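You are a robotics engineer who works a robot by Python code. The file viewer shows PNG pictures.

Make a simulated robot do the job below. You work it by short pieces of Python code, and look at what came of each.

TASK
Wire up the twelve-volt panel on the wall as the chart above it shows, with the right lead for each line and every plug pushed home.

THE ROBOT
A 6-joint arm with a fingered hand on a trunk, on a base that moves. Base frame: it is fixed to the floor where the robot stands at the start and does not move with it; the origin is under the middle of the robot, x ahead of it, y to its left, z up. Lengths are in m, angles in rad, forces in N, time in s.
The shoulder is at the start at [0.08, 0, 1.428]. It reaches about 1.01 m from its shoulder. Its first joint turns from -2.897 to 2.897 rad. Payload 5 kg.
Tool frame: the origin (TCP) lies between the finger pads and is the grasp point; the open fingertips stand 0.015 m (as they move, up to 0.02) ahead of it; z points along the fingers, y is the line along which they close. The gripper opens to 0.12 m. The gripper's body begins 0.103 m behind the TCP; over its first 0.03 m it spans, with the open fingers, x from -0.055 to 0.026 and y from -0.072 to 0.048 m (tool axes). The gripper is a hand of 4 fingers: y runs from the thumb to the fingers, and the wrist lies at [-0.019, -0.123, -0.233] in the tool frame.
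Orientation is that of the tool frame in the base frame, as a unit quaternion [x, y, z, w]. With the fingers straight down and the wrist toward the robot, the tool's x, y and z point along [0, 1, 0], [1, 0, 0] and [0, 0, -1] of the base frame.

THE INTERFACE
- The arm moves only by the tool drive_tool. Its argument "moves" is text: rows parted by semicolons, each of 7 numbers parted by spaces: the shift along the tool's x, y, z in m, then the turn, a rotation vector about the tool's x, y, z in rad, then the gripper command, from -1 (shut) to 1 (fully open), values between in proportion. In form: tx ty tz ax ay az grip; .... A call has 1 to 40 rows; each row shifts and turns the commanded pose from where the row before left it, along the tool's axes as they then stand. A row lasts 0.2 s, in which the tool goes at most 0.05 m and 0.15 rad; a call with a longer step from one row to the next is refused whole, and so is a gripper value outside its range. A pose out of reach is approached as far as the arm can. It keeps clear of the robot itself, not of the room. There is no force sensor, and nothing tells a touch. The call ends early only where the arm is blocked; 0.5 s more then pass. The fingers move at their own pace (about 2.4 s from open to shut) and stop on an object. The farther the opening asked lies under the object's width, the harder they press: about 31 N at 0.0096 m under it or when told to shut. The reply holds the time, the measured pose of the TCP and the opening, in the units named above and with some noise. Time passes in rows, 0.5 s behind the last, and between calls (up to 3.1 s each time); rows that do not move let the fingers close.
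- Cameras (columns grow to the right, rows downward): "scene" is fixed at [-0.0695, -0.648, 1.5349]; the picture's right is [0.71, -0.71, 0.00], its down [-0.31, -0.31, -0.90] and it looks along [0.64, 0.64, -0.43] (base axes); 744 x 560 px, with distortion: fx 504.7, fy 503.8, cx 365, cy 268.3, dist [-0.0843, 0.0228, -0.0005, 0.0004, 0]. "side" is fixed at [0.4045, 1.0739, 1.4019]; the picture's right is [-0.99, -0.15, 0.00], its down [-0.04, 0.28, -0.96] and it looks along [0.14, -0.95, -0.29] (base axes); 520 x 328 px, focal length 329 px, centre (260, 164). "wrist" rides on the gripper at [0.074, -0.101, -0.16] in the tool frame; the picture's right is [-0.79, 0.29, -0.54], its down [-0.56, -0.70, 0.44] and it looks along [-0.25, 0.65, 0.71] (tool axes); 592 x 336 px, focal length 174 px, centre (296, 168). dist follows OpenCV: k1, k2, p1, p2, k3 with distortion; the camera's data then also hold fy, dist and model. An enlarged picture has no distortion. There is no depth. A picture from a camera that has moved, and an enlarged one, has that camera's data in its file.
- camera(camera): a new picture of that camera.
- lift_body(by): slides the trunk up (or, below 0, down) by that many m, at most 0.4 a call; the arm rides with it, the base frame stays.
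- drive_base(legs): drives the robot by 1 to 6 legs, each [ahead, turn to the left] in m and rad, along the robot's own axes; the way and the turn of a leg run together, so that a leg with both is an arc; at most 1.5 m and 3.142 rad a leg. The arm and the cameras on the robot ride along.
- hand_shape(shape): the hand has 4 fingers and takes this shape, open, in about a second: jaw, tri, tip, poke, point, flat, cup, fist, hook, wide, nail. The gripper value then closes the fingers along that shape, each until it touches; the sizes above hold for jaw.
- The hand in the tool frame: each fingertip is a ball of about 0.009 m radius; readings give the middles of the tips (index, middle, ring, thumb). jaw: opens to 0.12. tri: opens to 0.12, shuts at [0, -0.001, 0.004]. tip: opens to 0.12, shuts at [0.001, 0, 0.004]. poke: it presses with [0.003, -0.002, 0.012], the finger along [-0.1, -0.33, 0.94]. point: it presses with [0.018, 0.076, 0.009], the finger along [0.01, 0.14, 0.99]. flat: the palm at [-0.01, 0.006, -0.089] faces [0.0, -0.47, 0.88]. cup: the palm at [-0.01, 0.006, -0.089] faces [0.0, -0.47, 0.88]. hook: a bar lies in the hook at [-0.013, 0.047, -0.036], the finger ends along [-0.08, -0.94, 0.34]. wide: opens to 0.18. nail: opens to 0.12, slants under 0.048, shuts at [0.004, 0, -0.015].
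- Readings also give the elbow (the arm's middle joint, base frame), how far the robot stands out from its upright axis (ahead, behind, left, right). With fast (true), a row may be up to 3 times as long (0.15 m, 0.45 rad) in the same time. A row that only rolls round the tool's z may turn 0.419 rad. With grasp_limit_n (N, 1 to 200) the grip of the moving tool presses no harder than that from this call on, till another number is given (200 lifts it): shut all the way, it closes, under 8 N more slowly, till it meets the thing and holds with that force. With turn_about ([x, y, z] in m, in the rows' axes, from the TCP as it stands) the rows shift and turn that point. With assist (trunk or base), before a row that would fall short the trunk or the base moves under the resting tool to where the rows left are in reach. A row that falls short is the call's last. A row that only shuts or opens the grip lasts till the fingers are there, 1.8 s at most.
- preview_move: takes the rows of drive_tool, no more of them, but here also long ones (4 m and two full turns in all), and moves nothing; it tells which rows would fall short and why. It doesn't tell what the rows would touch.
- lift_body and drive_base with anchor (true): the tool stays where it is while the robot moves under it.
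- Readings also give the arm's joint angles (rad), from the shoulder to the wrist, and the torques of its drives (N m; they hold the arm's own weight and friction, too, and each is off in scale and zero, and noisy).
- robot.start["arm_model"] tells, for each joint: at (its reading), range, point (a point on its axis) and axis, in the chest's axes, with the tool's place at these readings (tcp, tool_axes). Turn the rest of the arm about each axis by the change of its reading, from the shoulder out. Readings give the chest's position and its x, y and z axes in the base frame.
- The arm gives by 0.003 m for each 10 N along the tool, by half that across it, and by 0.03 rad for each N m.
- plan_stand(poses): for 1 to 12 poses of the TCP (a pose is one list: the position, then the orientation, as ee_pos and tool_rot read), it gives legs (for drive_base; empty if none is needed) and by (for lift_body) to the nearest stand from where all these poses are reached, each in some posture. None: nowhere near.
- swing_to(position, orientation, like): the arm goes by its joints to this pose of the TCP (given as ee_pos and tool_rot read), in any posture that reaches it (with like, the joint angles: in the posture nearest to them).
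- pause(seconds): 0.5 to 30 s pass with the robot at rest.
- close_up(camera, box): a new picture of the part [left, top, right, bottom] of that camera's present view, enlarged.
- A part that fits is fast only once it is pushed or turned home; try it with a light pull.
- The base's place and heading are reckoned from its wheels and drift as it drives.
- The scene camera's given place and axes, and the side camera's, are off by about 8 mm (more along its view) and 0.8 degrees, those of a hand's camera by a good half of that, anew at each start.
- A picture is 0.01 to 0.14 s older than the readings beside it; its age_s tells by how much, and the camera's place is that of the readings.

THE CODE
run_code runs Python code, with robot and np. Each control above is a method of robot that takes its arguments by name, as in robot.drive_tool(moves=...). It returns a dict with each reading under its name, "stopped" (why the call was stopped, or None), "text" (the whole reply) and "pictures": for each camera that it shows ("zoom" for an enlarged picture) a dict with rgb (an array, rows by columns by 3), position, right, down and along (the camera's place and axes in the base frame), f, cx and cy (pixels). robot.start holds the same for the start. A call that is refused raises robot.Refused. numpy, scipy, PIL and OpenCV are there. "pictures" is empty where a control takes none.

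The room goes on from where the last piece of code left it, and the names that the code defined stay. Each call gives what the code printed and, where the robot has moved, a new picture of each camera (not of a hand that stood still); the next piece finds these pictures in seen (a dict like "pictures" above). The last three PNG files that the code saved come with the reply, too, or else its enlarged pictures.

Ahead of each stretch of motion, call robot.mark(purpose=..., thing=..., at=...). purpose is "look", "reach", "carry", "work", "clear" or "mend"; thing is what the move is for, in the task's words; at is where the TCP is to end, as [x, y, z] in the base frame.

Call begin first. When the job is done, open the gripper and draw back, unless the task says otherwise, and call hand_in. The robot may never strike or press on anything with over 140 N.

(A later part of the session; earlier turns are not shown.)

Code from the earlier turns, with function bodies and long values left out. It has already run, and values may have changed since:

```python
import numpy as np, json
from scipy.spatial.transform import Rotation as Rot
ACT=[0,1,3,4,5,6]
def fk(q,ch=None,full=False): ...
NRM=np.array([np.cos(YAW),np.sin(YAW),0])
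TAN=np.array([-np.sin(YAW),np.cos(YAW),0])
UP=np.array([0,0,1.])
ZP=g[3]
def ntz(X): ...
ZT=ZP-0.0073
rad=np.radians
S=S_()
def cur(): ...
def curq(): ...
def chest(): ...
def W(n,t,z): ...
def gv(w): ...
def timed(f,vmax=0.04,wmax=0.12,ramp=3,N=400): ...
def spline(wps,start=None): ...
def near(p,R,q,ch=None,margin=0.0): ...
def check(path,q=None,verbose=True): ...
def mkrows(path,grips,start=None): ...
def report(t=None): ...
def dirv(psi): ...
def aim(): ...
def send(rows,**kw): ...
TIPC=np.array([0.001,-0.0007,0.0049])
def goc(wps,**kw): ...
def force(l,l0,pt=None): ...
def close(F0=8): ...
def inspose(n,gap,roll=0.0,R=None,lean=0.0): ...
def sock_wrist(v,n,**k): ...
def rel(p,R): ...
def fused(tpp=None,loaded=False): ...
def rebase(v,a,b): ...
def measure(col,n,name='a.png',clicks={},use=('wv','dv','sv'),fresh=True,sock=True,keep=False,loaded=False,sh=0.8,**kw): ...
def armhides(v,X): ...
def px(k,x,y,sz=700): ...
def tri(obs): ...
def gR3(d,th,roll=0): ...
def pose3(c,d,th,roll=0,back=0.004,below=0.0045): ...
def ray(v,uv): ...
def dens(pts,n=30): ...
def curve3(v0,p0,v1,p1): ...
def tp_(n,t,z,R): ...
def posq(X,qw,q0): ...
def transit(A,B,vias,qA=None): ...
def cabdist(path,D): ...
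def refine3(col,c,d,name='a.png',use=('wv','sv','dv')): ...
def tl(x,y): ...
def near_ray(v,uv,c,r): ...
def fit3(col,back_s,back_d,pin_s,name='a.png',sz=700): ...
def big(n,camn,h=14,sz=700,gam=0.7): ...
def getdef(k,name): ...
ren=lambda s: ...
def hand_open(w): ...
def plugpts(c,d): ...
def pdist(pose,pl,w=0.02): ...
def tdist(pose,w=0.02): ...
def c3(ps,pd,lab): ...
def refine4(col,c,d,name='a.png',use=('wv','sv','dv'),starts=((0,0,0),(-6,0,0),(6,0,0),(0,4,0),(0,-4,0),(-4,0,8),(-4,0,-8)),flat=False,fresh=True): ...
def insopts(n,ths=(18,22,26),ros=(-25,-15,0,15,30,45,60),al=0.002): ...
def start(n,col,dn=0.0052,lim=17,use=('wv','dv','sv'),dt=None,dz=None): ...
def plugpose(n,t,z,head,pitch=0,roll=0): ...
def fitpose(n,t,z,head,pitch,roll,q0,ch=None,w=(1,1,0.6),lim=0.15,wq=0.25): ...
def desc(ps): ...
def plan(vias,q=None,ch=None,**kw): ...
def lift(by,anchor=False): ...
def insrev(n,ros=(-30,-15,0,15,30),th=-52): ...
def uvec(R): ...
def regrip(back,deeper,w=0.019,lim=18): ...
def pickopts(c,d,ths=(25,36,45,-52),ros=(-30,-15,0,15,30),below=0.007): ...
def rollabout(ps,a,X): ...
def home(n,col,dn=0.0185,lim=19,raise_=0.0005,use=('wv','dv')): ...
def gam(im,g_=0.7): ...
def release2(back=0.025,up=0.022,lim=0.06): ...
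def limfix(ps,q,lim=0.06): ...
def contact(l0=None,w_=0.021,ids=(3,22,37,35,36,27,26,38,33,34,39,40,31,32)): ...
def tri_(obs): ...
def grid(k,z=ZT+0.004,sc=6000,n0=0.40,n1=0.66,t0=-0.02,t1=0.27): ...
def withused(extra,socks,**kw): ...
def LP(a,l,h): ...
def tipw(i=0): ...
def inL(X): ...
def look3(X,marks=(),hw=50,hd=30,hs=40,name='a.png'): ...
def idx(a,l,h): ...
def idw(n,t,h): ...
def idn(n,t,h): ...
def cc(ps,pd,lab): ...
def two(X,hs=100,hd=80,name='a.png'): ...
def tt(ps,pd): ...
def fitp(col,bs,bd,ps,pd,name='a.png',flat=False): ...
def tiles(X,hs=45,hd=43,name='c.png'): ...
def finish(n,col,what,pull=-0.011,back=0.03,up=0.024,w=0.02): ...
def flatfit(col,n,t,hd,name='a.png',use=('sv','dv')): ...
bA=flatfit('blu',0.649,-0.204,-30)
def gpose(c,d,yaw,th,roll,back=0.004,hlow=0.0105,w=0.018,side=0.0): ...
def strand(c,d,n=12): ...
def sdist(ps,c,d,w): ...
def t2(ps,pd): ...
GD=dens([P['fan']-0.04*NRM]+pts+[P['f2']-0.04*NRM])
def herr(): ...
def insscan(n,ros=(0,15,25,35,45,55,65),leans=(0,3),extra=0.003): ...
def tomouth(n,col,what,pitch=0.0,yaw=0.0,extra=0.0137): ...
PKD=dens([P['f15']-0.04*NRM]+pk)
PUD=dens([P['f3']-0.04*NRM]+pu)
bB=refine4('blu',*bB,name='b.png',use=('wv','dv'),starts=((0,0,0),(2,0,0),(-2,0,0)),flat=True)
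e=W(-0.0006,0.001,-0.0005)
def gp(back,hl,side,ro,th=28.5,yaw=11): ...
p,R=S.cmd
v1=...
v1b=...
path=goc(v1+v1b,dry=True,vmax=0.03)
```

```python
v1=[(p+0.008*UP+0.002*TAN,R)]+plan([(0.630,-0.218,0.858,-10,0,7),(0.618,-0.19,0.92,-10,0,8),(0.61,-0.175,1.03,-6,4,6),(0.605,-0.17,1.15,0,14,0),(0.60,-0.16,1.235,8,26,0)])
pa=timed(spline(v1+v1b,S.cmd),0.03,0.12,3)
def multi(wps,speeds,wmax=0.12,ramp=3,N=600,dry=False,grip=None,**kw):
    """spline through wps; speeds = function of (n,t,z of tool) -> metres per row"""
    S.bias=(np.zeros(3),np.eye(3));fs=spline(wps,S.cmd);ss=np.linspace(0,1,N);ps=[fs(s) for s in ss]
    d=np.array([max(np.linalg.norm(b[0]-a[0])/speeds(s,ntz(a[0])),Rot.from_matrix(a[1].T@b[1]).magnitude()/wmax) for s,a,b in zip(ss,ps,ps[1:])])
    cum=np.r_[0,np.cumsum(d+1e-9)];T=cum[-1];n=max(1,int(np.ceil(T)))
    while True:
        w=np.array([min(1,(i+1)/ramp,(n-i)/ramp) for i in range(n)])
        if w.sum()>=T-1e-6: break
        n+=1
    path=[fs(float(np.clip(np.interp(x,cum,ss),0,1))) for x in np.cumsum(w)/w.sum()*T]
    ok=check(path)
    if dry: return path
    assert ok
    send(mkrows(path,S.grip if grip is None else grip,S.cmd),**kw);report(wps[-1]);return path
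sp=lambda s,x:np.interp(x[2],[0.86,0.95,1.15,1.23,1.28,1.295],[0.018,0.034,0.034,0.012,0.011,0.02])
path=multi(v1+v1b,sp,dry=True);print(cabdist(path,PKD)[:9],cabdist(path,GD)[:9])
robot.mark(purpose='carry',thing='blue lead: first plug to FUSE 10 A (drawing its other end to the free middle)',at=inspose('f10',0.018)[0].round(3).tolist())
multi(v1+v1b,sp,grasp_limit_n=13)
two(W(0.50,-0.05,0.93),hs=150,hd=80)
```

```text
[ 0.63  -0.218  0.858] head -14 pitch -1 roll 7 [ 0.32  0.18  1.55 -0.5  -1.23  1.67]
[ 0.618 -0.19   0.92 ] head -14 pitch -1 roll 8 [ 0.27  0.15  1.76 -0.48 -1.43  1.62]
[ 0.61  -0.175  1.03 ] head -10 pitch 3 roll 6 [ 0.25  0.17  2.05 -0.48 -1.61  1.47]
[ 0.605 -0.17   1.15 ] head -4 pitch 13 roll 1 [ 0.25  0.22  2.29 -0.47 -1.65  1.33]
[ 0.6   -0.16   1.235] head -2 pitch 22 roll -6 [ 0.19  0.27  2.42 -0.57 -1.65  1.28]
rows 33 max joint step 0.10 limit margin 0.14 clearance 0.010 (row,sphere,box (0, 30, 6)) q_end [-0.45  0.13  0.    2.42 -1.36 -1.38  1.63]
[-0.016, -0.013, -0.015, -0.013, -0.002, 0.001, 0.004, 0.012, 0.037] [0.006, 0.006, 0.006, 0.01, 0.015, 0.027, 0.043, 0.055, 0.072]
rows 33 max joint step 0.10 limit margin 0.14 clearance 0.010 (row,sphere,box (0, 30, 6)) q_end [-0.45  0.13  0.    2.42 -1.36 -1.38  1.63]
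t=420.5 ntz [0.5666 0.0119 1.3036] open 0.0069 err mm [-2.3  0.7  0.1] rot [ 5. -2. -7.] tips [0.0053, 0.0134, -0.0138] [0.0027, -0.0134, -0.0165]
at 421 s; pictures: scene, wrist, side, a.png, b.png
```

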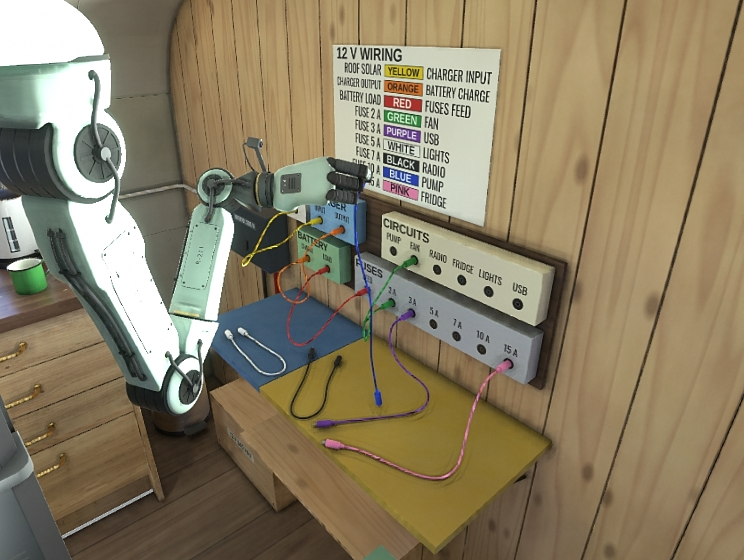

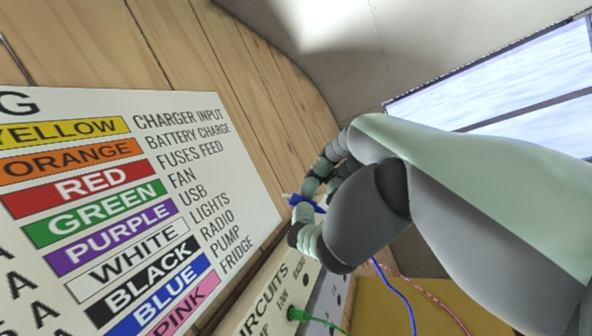

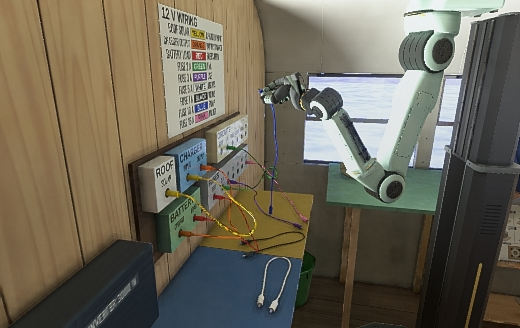

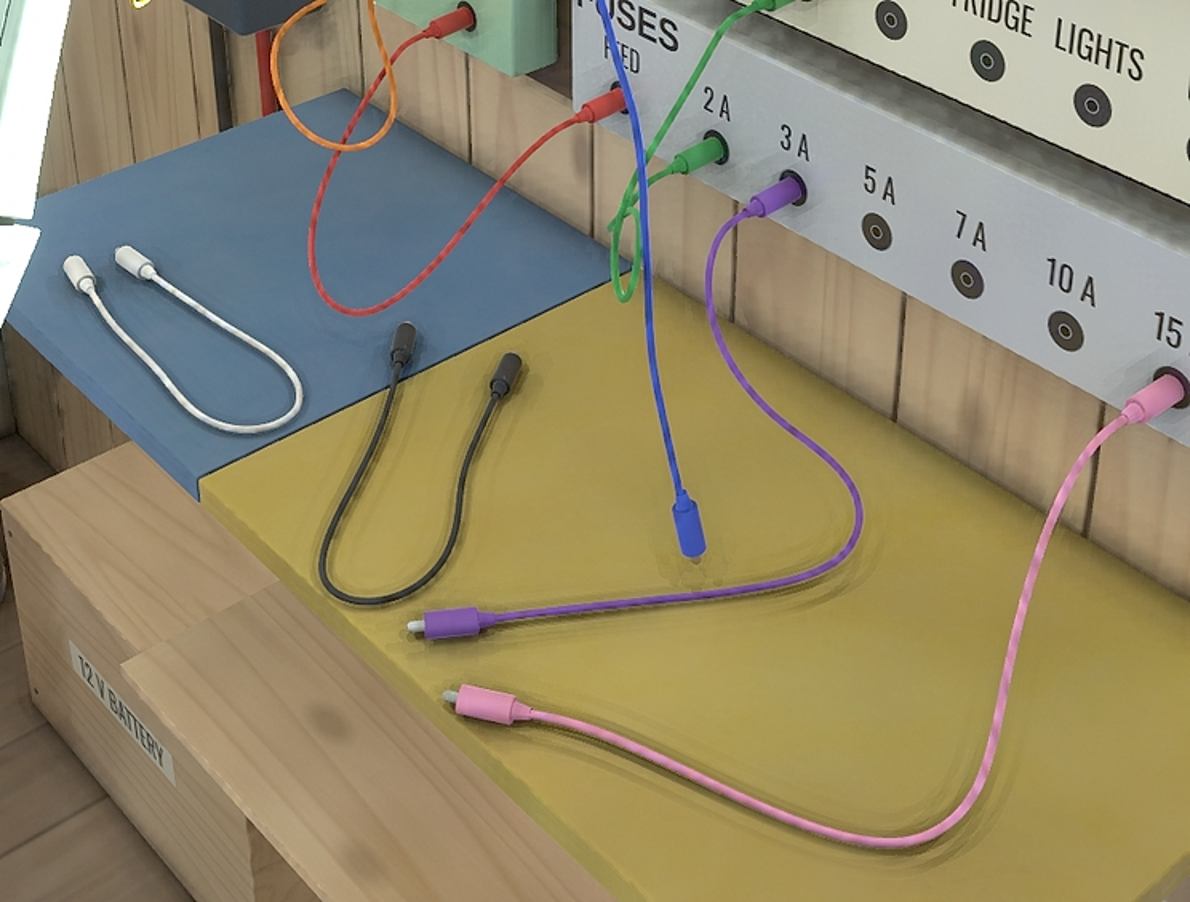

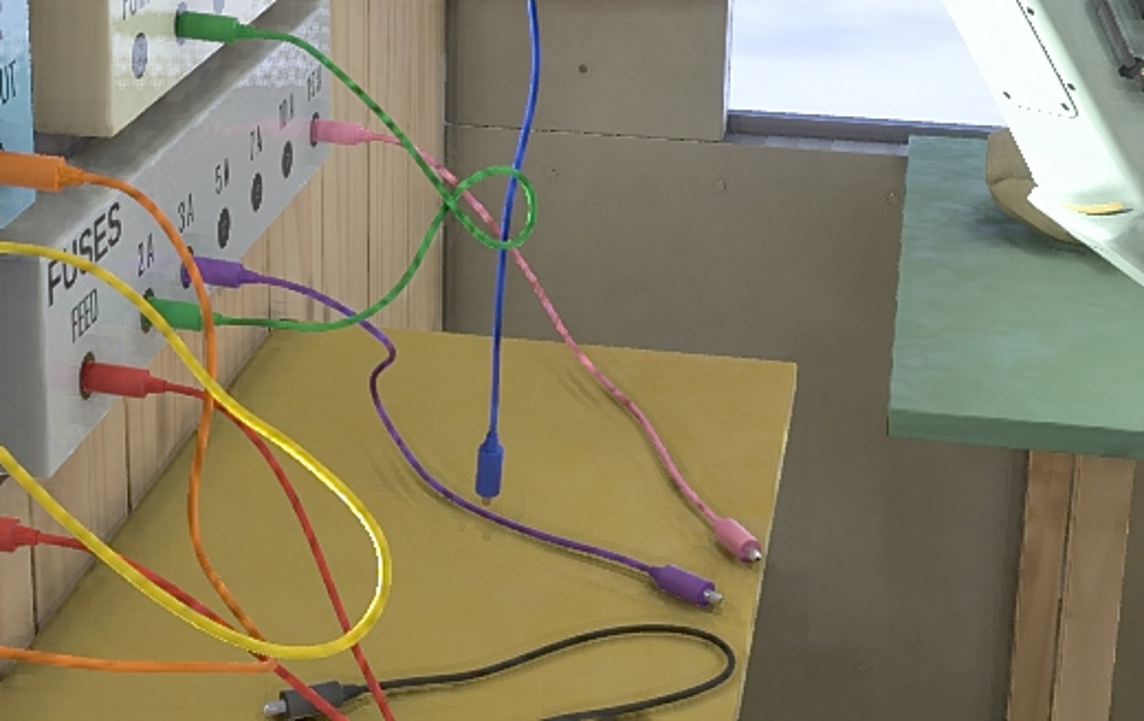

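```python
print('pin',ntz(t2((695,562),(487,502))))
f=measure('blu',None,use=('wv','dv'),sock=False,name='c.png')
insscan('f10',ros=(-10,0,8,15))
T=inspose('f10',0.018,roll=rad(2),lean=rad(1));pre=(T[0]-0.028*NRM-0.004*TAN+0.004*UP,T[1])
v2=plan([(0.55,0.0,1.285,14,40,-25),(0.548,-0.06,1.245,20,32,-15),(0.555,-0.17,1.18,26,16,0),(0.575,-0.235,1.09,20,4,4),(0.60,-0.215,1.02,6,2,3)])
path=goc(v2+[pre,T],dry=True,vmax=0.028,wmax=0.11);print(cabdist(path,PKD)[-9:],cabdist(path,GD)[-12:])
```

```text
pin [ 0.5491 -0.0722  0.836 ]
others []
dir [0.568 0.335 0.752] hand err [-0.7 -0.2 -0.2] n [99, 55] sd tip [0.33 1.19 0.19] tip-sock mm None
plug centre from tips mm: along -0.3 side 0.4 below 8.7 tips apart 27.1 tilt 15.3
f10 lean 0  | -10: -15(3,1) | 0: -15(3,1) | 8: -15(3,1) | 15: -15(3,1)
f10 lean 3  | -10: -15(3,1) | 0: -15(3,1) | 8: -15(3,1) | 15: -15(3,1)
[0.55  0.    1.285] head 24 pitch 51 roll -40 [-0.44  0.05  2.42 -1.39 -1.39  1.76]
[ 0.548 -0.06   1.245] head 26 pitch 47 roll -43 [-0.26 -0.08  2.42 -1.3  -1.24  1.78]
[ 0.555 -0.17   1.18 ] head 28 pitch 34 roll -37 [ 0.23 -0.16  2.42 -0.71 -0.92  1.35]
[ 0.575 -0.235  1.09 ] head 21 pitch 17 roll 3 [ 0.61  0.21  2.21  0.02 -1.63  0.84]
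[ 0.6   -0.215  1.02 ] head 7 pitch 15 roll 3 [ 0.42  0.15  2.06 -0.28 -1.49  1.15]
rows 24 max joint step 0.17 limit margin 0.12 clearance -0.003 (row,sphere,box (23, 3, 1)) q_end [ 0.23  0.36  0.    1.71 -0.57 -1.68  1.34]
NOT OK
[0.13, 0.105, 0.079, 0.055, 0.042, 0.034, 0.03, 0.028, 0.025] [0.16, 0.163, 0.164, 0.164, 0.151, 0.137, 0.124, 0.115, 0.104, 0.088, 0.076, 0.072]
at 424 s; pictures: c.png
```

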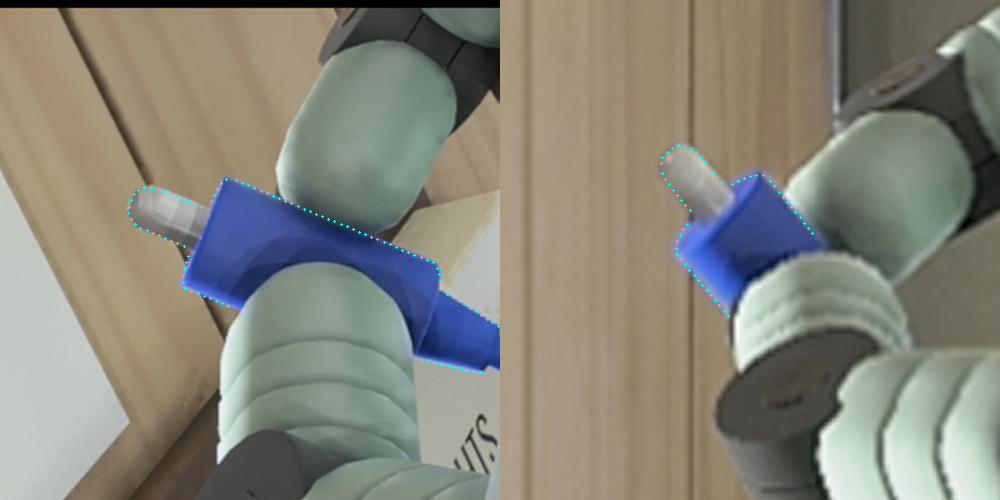

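```python
v2=plan([(0.535,0.0,1.287,22,50,-38),(0.53,-0.05,1.245,28,46,-40),(0.53,-0.14,1.16,38,34,-25),(0.535,-0.185,1.04,52,20,0),(0.54,-0.175,0.94,60,15,2),(0.543,-0.165,0.875,62,14,1)])
path=goc(v2,dry=True,vmax=0.028,wmax=0.11);print(cabdist(path,PKD)[-9:],cabdist(path,GD)[-12:],min(cabdist(path,PUD)))
robot.mark(purpose='mend',thing='blue lead: set the tipped plug down to pinch it anew',at=v2[-1][0].round(3).tolist())
goc(v2,vmax=0.028,wmax=0.11)
two(W(0.50,-0.13,0.87),hs=140,hd=75)
```

```text
[0.535 0.    1.287] head 40 pitch 58 roll -54 [-0.43 -0.09  2.42 -1.48 -1.2   2.02]
[ 0.53  -0.05   1.245] head 45 pitch 54 roll -56 [-0.21 -0.26  2.42 -1.39 -0.94  2.11]
[ 0.53 -0.14  1.16] head 45 pitch 45 roll -37 [ 0.49 -0.34  2.42  0.06 -0.55  0.96]
[ 0.535 -0.185  1.04 ] head 53 pitch 33 roll -1 [ 0.89  0.04  2.07  0.8  -1.44  0.26]
[ 0.54  -0.175  0.94 ] head 61 pitch 28 roll 2 [ 0.86  0.06  1.8   0.81 -1.4  -0.01]
[ 0.543 -0.165  0.875] head 64 pitch 27 roll 1 [ 0.84  0.04  1.64  0.84 -1.27 -0.18]
rows 24 max joint step 0.42 limit margin 0.11 clearance 0.045 (row,sphere,box (23, 30, 6)) q_end [ 0.84  0.04  0.    1.64  0.84 -1.27 -0.18]
[0.115, 0.097, 0.075, 0.057, 0.039, 0.026, 0.017, 0.011, 0.009] [0.119, 0.119, 0.12, 0.121, 0.121, 0.118, 0.12, 0.123, 0.129, 0.138, 0.146, 0.151] 0.073
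rows 24 max joint step 0.42 limit margin 0.11 clearance 0.045 (row,sphere,box (23, 30, 6)) q_end [ 0.84  0.04  0.    1.64  0.84 -1.27 -0.18]
t=425.7 ntz [ 0.5338 -0.0592  1.235 ] open 0.007 err mm [-10.2 102.4 366. ] rot [ -84. -863. -925.] tips [0.0053, 0.0125, -0.0154] [0.0021, -0.0128, -0.0169]
at 426 s; pictures: scene, wrist, side, a.png, b.png
```

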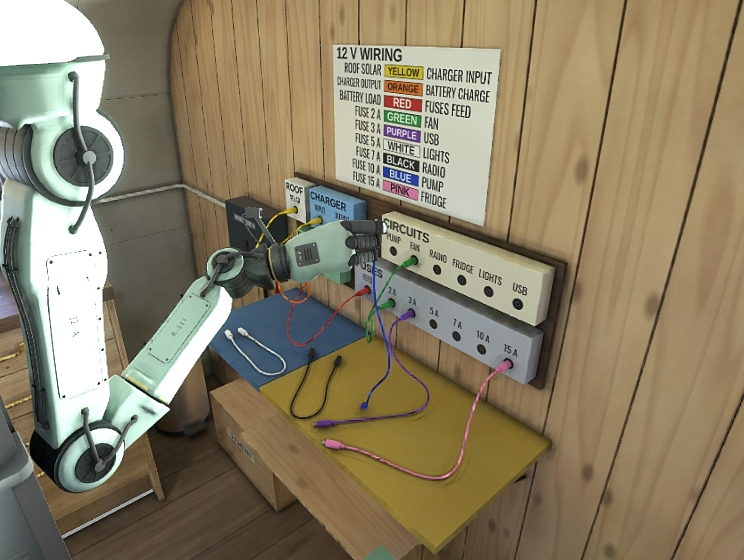

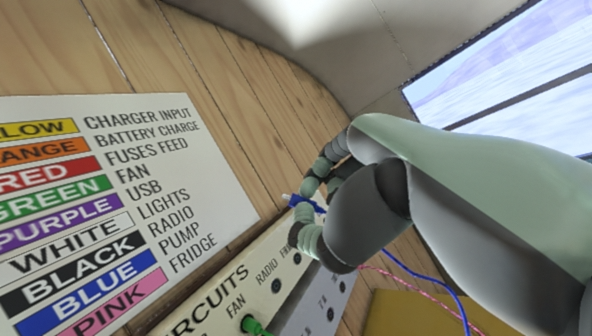

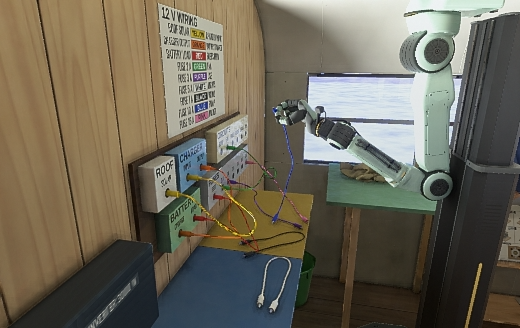

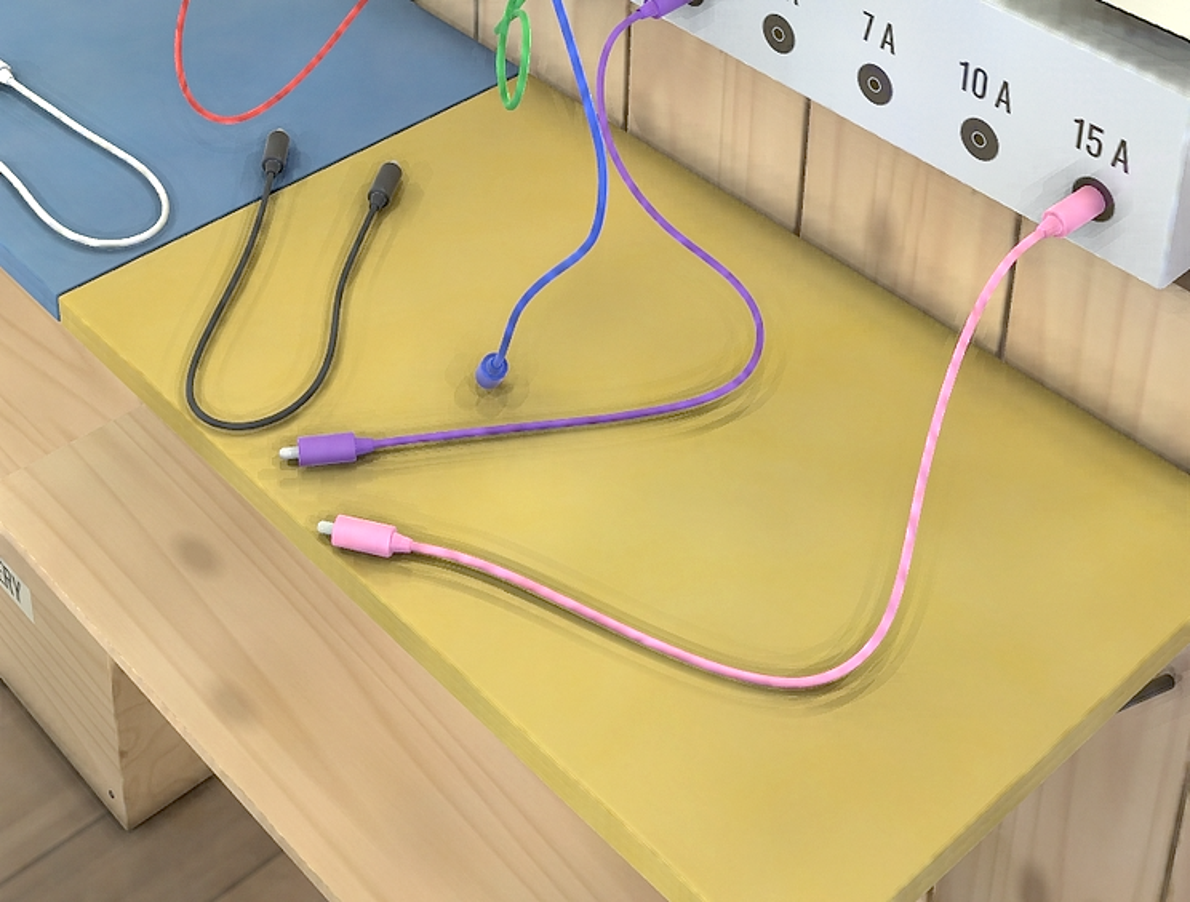

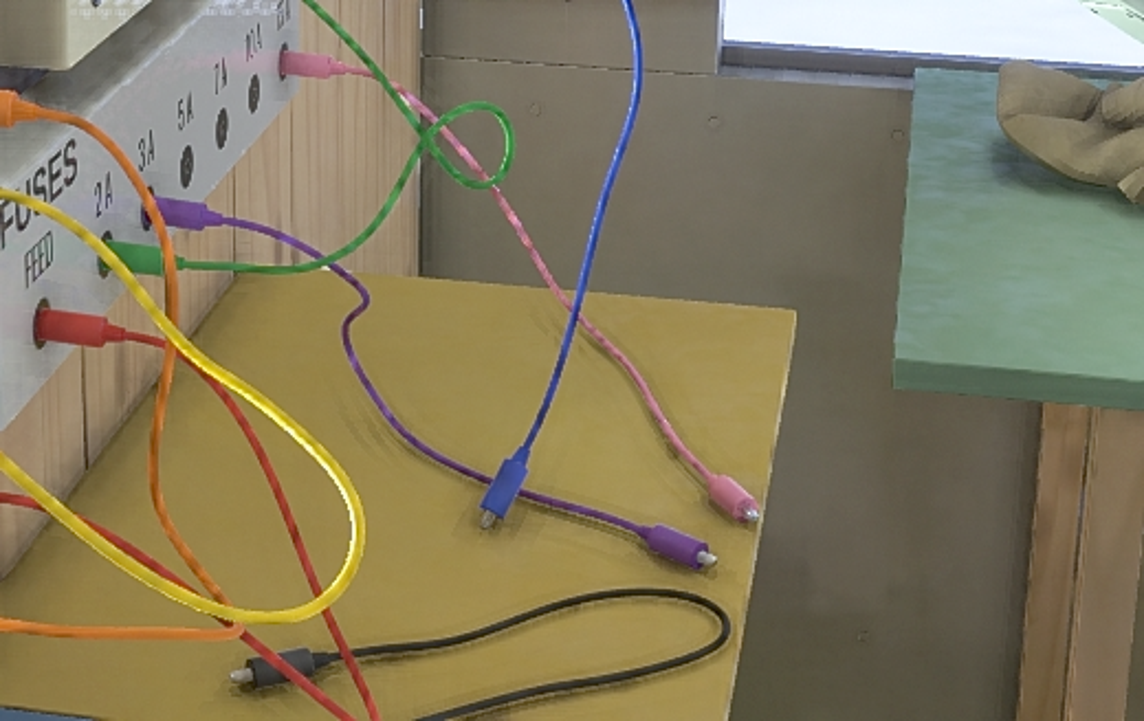

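```python
print(S.r['text']);print(curq().round(2),desc(cur()))
r=robot.preview_move(moves='0 0 0 0 0 0 -1');print(r['text'])
```

```text
time: 425.7
ee_pos: [0.5287, -0.0946, 1.235]
tool_rot: [0.736, 0.131, 0.634, 0.199]
opening: 0.007
shape: nail
fingertips: [[0.0053, 0.0125, -0.0154], [-0.0107, -0.0033, -0.0689], [-0.0325, -0.0051, -0.0778], [0.0021, -0.0128, -0.0169]]
joint angles: [-0.155, -0.291, 0.0, 2.438, -1.312, -0.88, 2.079]
joint torques: [0.29, 4.98, 0.73, 9.65, -1.34, 1.42, 0.03]
elbow: [-0.0007, -0.0113, 1.0338]
out of reach, approached as far as the arm can: row 6 (row 6: the arm would meet the robot's body; short by 0.004 m and 0.0 rad)
joints allow a turn about the tool's z of: [0.698, 0.0]
trunk travel left (down, up): [-0.716, 0.124]
robot x, y, heading: [0.0015, 0.0034, -0.003]
stands out: [0.528, 0.296, 0.338, 0.338]
chest position: [-0.0003, 0.0013, 1.4372]
chest axes: [[1.0, 0.0, 0.0001], [0.0, 1.0, 0.0001], [-0.0001, -0.0001, 1.0]]
[-0.16 -0.29  0.    2.44 -1.31 -0.88  2.08] [ 0.527 -0.058  1.237] head 45 pitch 54 roll -54
every row is in reach
fingertips at the last pose, as now bent (base frame): [[0.516, -0.102, 1.245], [0.46, -0.088, 1.23], [0.447, -0.095, 1.211], [0.514, -0.08, 1.232]]
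at 426 s; pictures: scene, wrist, side
```

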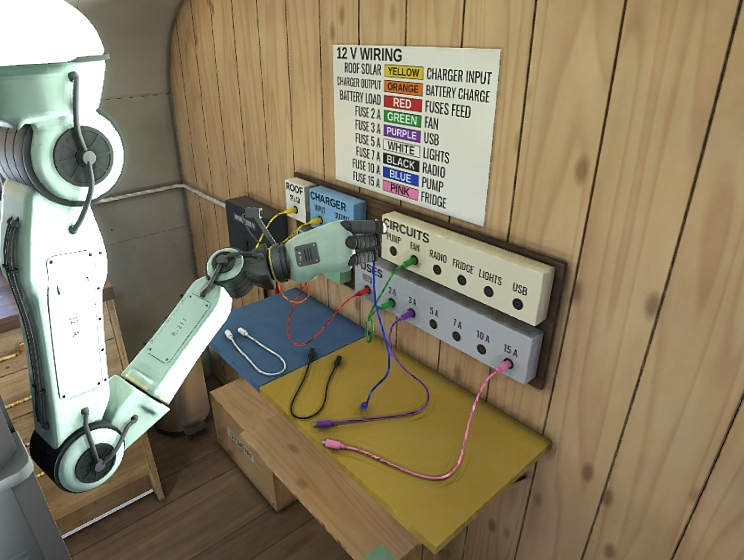

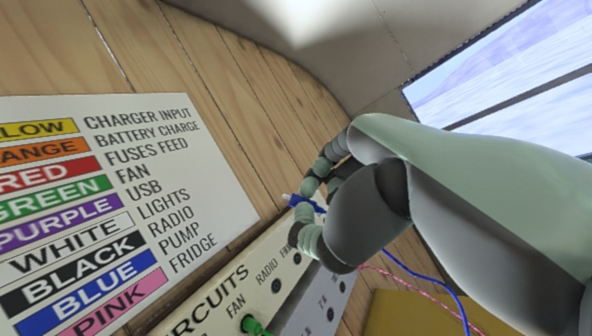

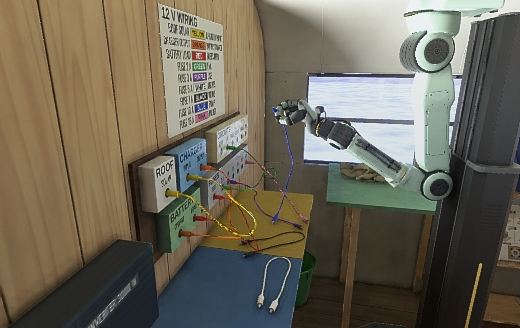

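```python
p,R=cur();pf,Rf=fk(curq(),chest())[:2];print(ntz(pf-p)*1000)
S.cmd=(p+W(0.001,-0.0005,0.0003),R)
qE,E=fitpose(0.543,-0.165,0.872,62,0,1,np.array([0.8,0.04,0,1.64,0.84,-1.27,-0.18]));print(desc(E),qE.round(2))
q0=curq();vi=[]
for s_,X in ((0.15,(0.545,-0.085,1.215)),(0.35,(0.555,-0.125,1.16)),(0.6,(0.555,-0.165,1.08)),(0.85,(0.548,-0.18,0.985))):
    qq=q0+(qE-q0)*s_;qq[5]=min(qq[5],-0.88-0.75*np.sin(min(s_*1.6,1)*np.pi/2));q_,ps=posq(W(*X),qq[4:],qq);vi.append(tuple(ps));print(desc(ps),q_[ACT].round(2))
vi.append((E[0]+0.04*UP,E[1]))
path=goc(vi+[E],dry=True,vmax=0.028,wmax=0.11);q=curq()
for ps in path[::2]: q=near(*ps,q);print(desc(ps),q[ACT].round(2),cabdist([ps],PKD),cabdist([ps],GD))
```

```text
[-0.5389 -0.0504  0.0696]
[ 0.543 -0.165  0.872] head 64 pitch 13 roll 1 [ 0.73  0.01  0.    1.76  0.58 -1.24 -0.11]
[ 0.552 -0.087  1.21 ] head 22 pitch 47 roll -32 [-0.11 -0.14  2.45 -1.03 -1.16  1.75]
[ 0.56  -0.127  1.153] head 13 pitch 29 roll -15 [ 0.09 -0.    2.45 -0.65 -1.46  1.31]
[ 0.557 -0.165  1.071] head 28 pitch 8 roll -3 [ 0.4   0.1   2.31 -0.18 -1.63  0.77]
[ 0.548 -0.179  0.976] head 55 pitch 5 roll 8 [ 0.64  0.15  2.01  0.29 -1.63  0.22]
rows 22 max joint step 0.13 limit margin 0.10 clearance 0.055 (row,sphere,box (21, 30, 6)) q_end [ 0.73  0.01  0.    1.76  0.58 -1.24 -0.11]
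[ 0.532 -0.062  1.235] head 42 pitch 53 roll -51 [-0.15 -0.27  2.44 -1.26 -0.91  2.02] [0.307] [0.148]
[ 0.549 -0.081  1.218] head 27 pitch 49 roll -37 [-0.12 -0.17  2.45 -1.08 -1.09  1.81] [0.285] [0.131]
[ 0.556 -0.102  1.191] head 18 pitch 41 roll -25 [-0.03 -0.09  2.47 -0.86 -1.26  1.56] [0.259] [0.119]
[ 0.56  -0.123  1.158] head 14 pitch 31 roll -16 [ 0.08 -0.01  2.45 -0.68 -1.43  1.34] [0.229] [0.112]
[ 0.56  -0.142  1.126] head 18 pitch 21 roll -11 [ 0.22  0.02  2.43 -0.45 -1.5   1.1 ] [0.192] [0.104]
[ 0.558 -0.159  1.091] head 24 pitch 13 roll -6 [ 0.35  0.07  2.36 -0.25 -1.58  0.88] [0.154] [0.097]
[ 0.555 -0.169  1.055] head 33 pitch 7 roll -1 [ 0.46  0.1   2.28 -0.08 -1.62  0.67] [0.118] [0.089]
[ 0.551 -0.176  1.017] head 44 pitch 6 roll 3 [ 0.57  0.11  2.16  0.13 -1.61  0.45] [0.082] [0.093]
[ 0.548 -0.179  0.979] head 55 pitch 5 roll 8 [ 0.64  0.15  2.02  0.28 -1.63  0.23] [0.05] [0.107]
[ 0.544 -0.167  0.927] head 62 pitch 11 roll 3 [ 0.71  0.05  1.91  0.49 -1.4   0.03] [0.034] [0.117]
[ 0.543 -0.165  0.881] head 64 pitch 13 roll 1 [ 0.73  0.01  1.79  0.57 -1.26 -0.1 ] [0.019] [0.115]
at 426 s; pictures: none, as the robot has not moved
```

```python
_send0=send
def send(rows,**kw):
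    r=_send0(rows,**kw)
    if 'out of reach' in r['text'] or r['stopped']:
        print('!! SHORT:',[l for l in r['text'].split('\n') if 'reach' in l or 'block' in l]);S.cmd=cur()
    return r
goc(vi+[E],vmax=0.028,wmax=0.11)
two(W(0.50,-0.13,0.87),hs=140,hd=75)
```

```text
rows 22 max joint step 0.13 limit margin 0.10 clearance 0.055 (row,sphere,box (21, 30, 6)) q_end [ 0.73  0.01  0.    1.76  0.58 -1.24 -0.11]
t=431.1 ntz [ 0.5409 -0.1662  0.8608] open 0.0052 err mm [-2.5 -3.3 -4.5] rot [-2.  2. -5.] tips [0.0051, 0.0113, -0.0144] [0.0021, -0.0132, -0.0159]
at 431 s; pictures: scene, wrist, side, a.png, b.png
```

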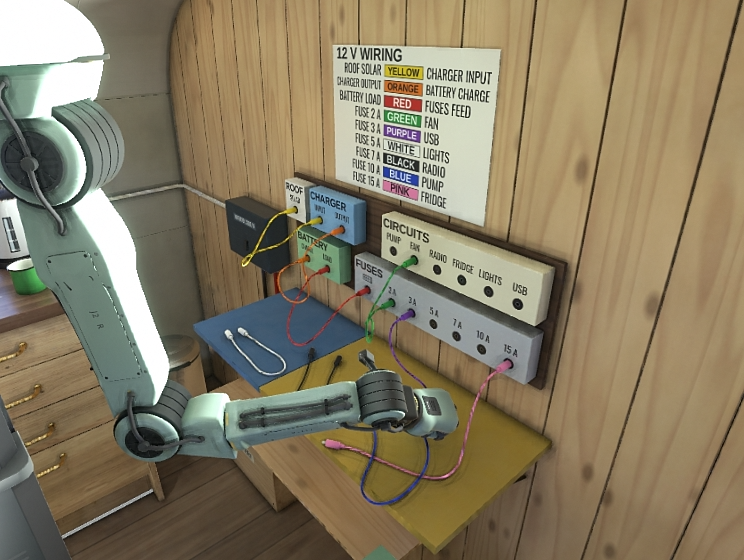

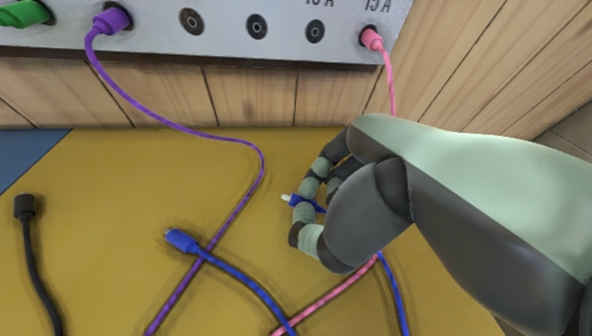

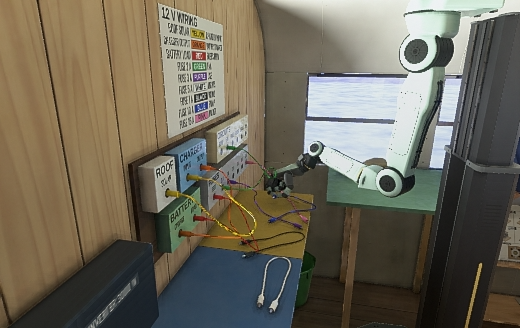

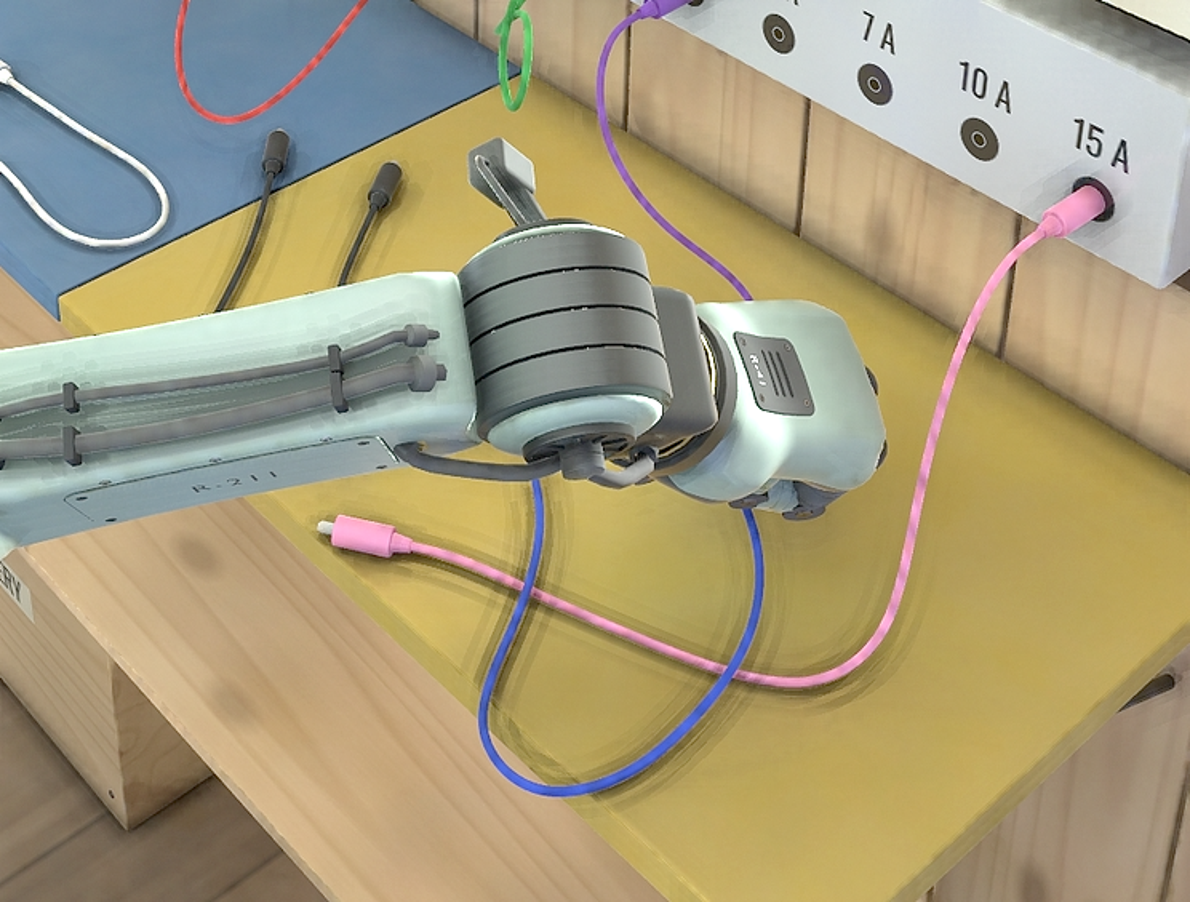

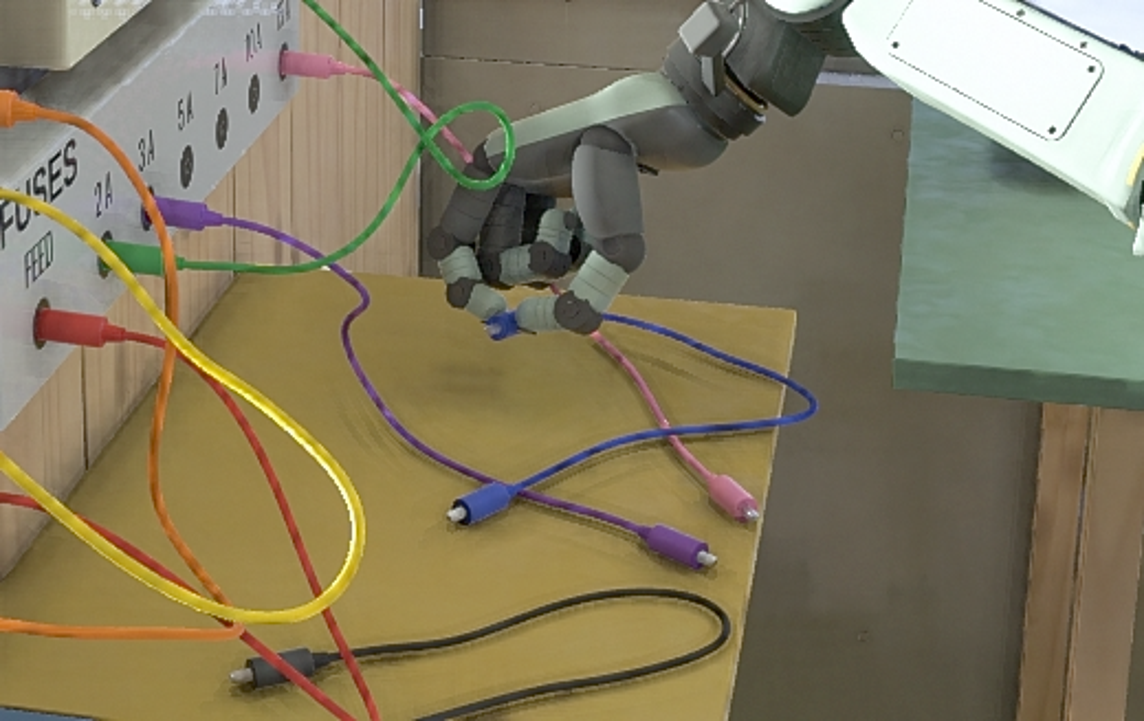

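```python
import inspect
print(cur()[0],S.cmd[0],ntz(cur()[0])-ntz(S.cmd[0]),S.bias if hasattr(S,'bias') else None)
print(desc(cur()),S.ct,S.dt,np.degrees(S.th),S.grip)
X=cur()[0]+cur()[1]@S.ct
look3(X,hw=70,hd=60,hs=80)
```

```text
[ 0.5286 -0.2019  0.8608] [ 0.5313 -0.1988  0.8653] [-0.0025 -0.0033 -0.0045] (array([0., 0., 0.]), array([[1., 0., 0.],
       [0., 1., 0.],
       [0., 0., 1.]]))
[ 0.54  -0.168  0.868] head 63 pitch 13 roll 1 [ 0.0014  0.0004 -0.0069] [ 0.964  -0.0296  0.2642] 28.500000000000004 -1.0
at 431 s; pictures: a.png
```

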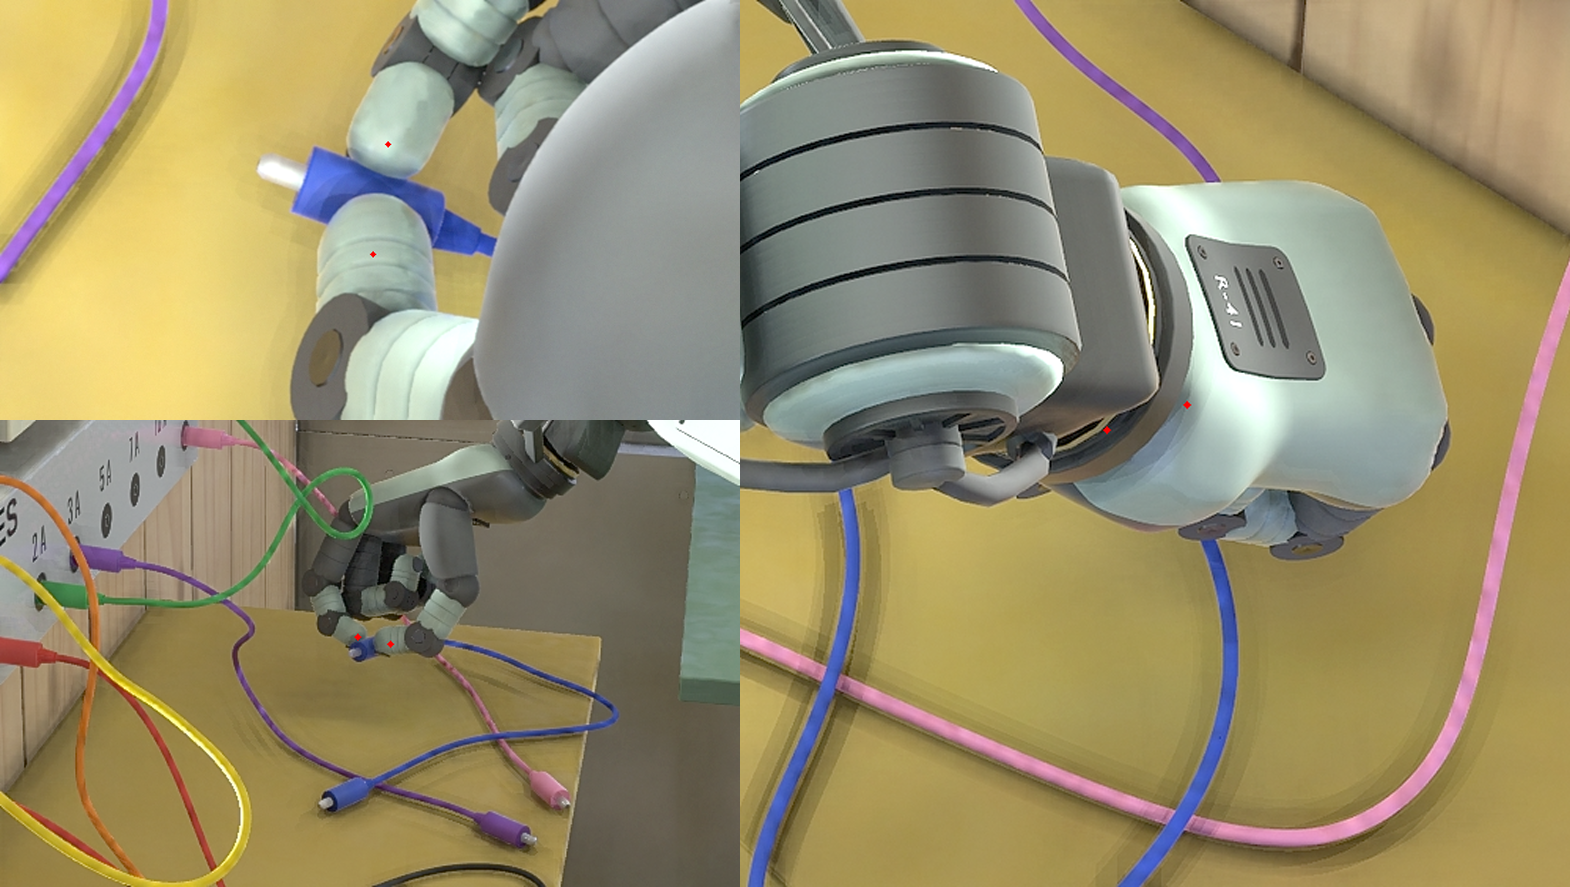

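```python
print(np.degrees(Rot.from_matrix(cur()[1]@S.cmd[1].T).as_rotvec()))
S.cmd=(S.cmd[0]+W(-0.0015,-0.003,-0.004),S.cmd[1])
p,R=S.cmd
c=p+R@S.ct;d=R@S.dt;print(ntz(c))
dz=ZP+0.0035-c[2]
T=(p+dz*UP,R)
H,r=hand_open(0.019);print('lowest',((T[0]+H@R.T)[:,2]-r).min()-ZT)
print('cab',cabdist([T],PUD),cabdist([T],PKD),cabdist([T],GD))
robot.mark(purpose='mend',thing='blue lead: set the tipped plug down to pinch it anew',at=T[0].round(3).tolist())
S.L0=S.log[-1]
goc([T],vmax=0.012,ramp=2,settle=0)
print('force',force(S.log[-1],S.L0)[0])
send([f'0 0 0 0 0 0 {gv(0.019):.4f}']);report()
X=cur()[0]+cur()[1]@S.ct
look3(X,hw=50,hd=40,hs=60)
```

```text
[-0.1059  0.1021 -0.2891]
[ 0.5415 -0.168   0.868 ]
lowest 0.009415339075452667
cab [0.065] [-0.003] [0.113]
rows 5 max joint step 0.03 limit margin 0.78 clearance 0.013 (row,sphere,box (4, 30, 6)) q_end [ 0.74  0.01  0.    1.65  0.6  -1.14 -0.18]
t=432.6 ntz [ 0.5412 -0.1634  0.8254] open 0.005 err mm [-0.7  2.5  2.1] rot [-1.  4. -4.] tips [0.0051, 0.0113, -0.0144] [0.0021, -0.0132, -0.0159]
force [ 0.  -0.2  0.2]
t=434.0 ntz [ 0.5413 -0.1635  0.8256] open 0.0174 tips [0.0039, 0.0195, -0.0135] [0.0026, -0.019, -0.0161]
at 434 s; pictures: scene, wrist, side, a.png
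```

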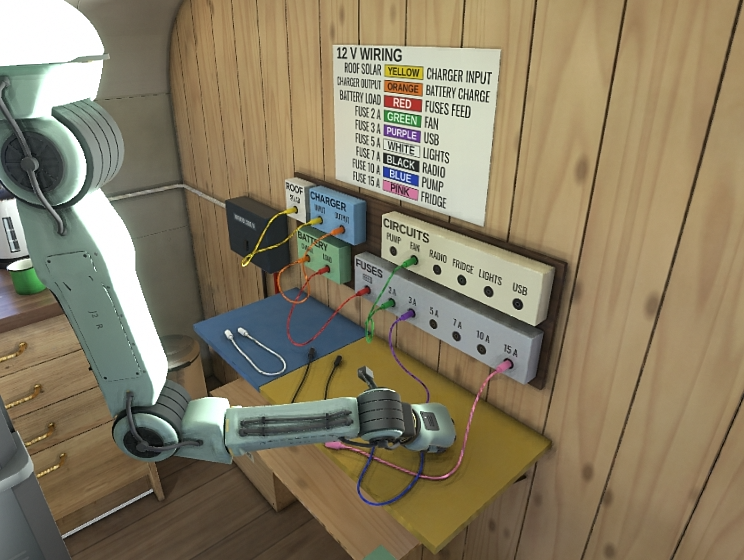

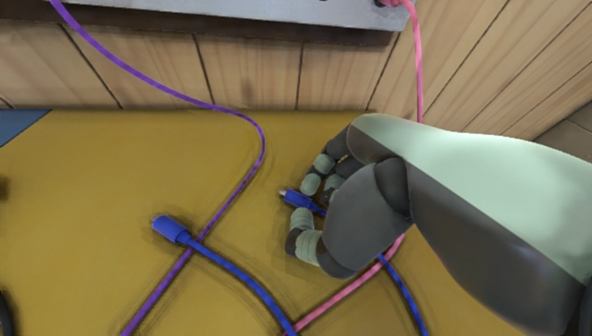

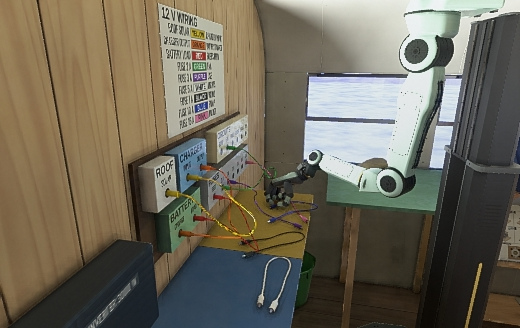

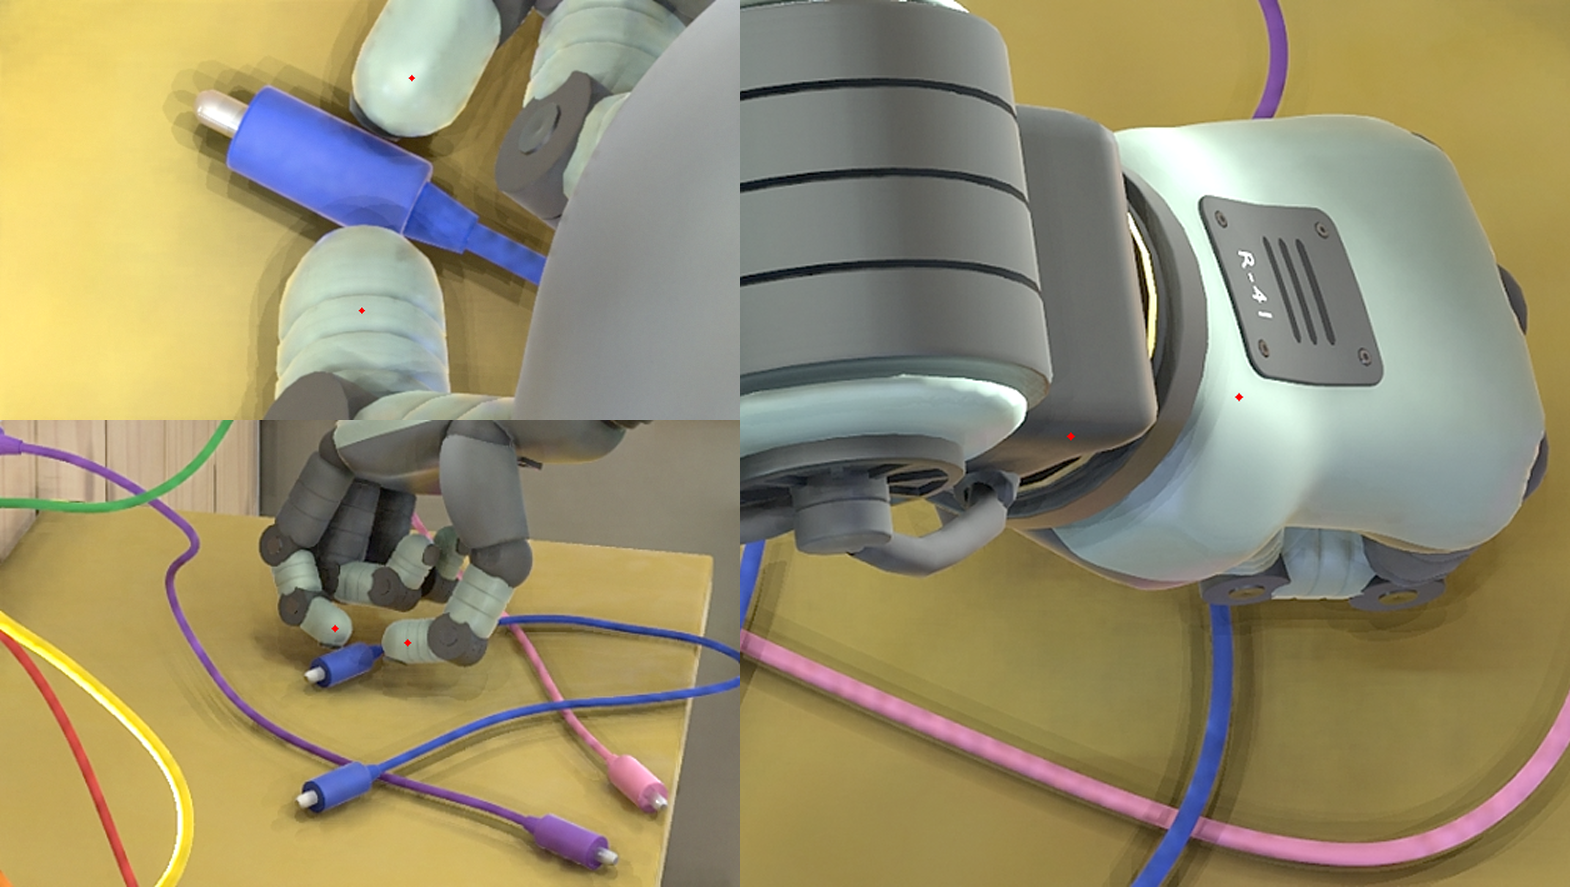

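```python
S.cmd=(S.cmd[0]+W(0.0,0.0025,0.0025),S.cmd[1])
c,d=refine4('blu',W(0.545,-0.165,ZP),dirv(rad(58)),use=('wv','dv'))
print(ntz(tipw(0)),ntz(tipw(3)))
```

```text
at [ 0.5498 -0.16    0.8286] moved [4.8 5.  2.1] heading 64.1 pitch 7.9 n [50, 69] wrist offs [0.8 0.7]
[ 0.5581 -0.1744  0.839 ] [ 0.522  -0.1607  0.8414]
at 434 s; pictures: a.png
```

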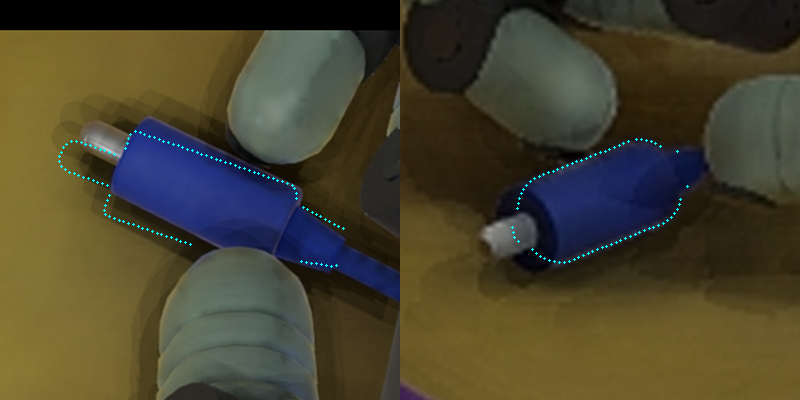

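```python
c,d=refine4('blu',W(0.552,-0.158,ZP),dirv(rad(55)),use=('wv','dv'),flat=True,starts=((0,0,0),(-3,0,0),(3,0,0),(0,2,0),(0,-2,0),(0,0,5),(0,0,-5)))
c2,d2=refine4('blu',c,d,use=('wv','dv'),flat=False,starts=((0,0,0),),name='b.png',fresh=False)
```

```text
at [ 0.5519 -0.162   0.8265] moved [-0.1 -4.   0. ] heading 51.6 pitch 0.1 n [51, 89] wrist offs [0.2 0.3]
at [ 0.5518 -0.1616  0.8268] moved [-0.1  0.4  0.2] heading 51.7 pitch 0.3 n [51, 83] wrist offs [0.6 0.3]
at 434 s; pictures: a.png, b.png
```

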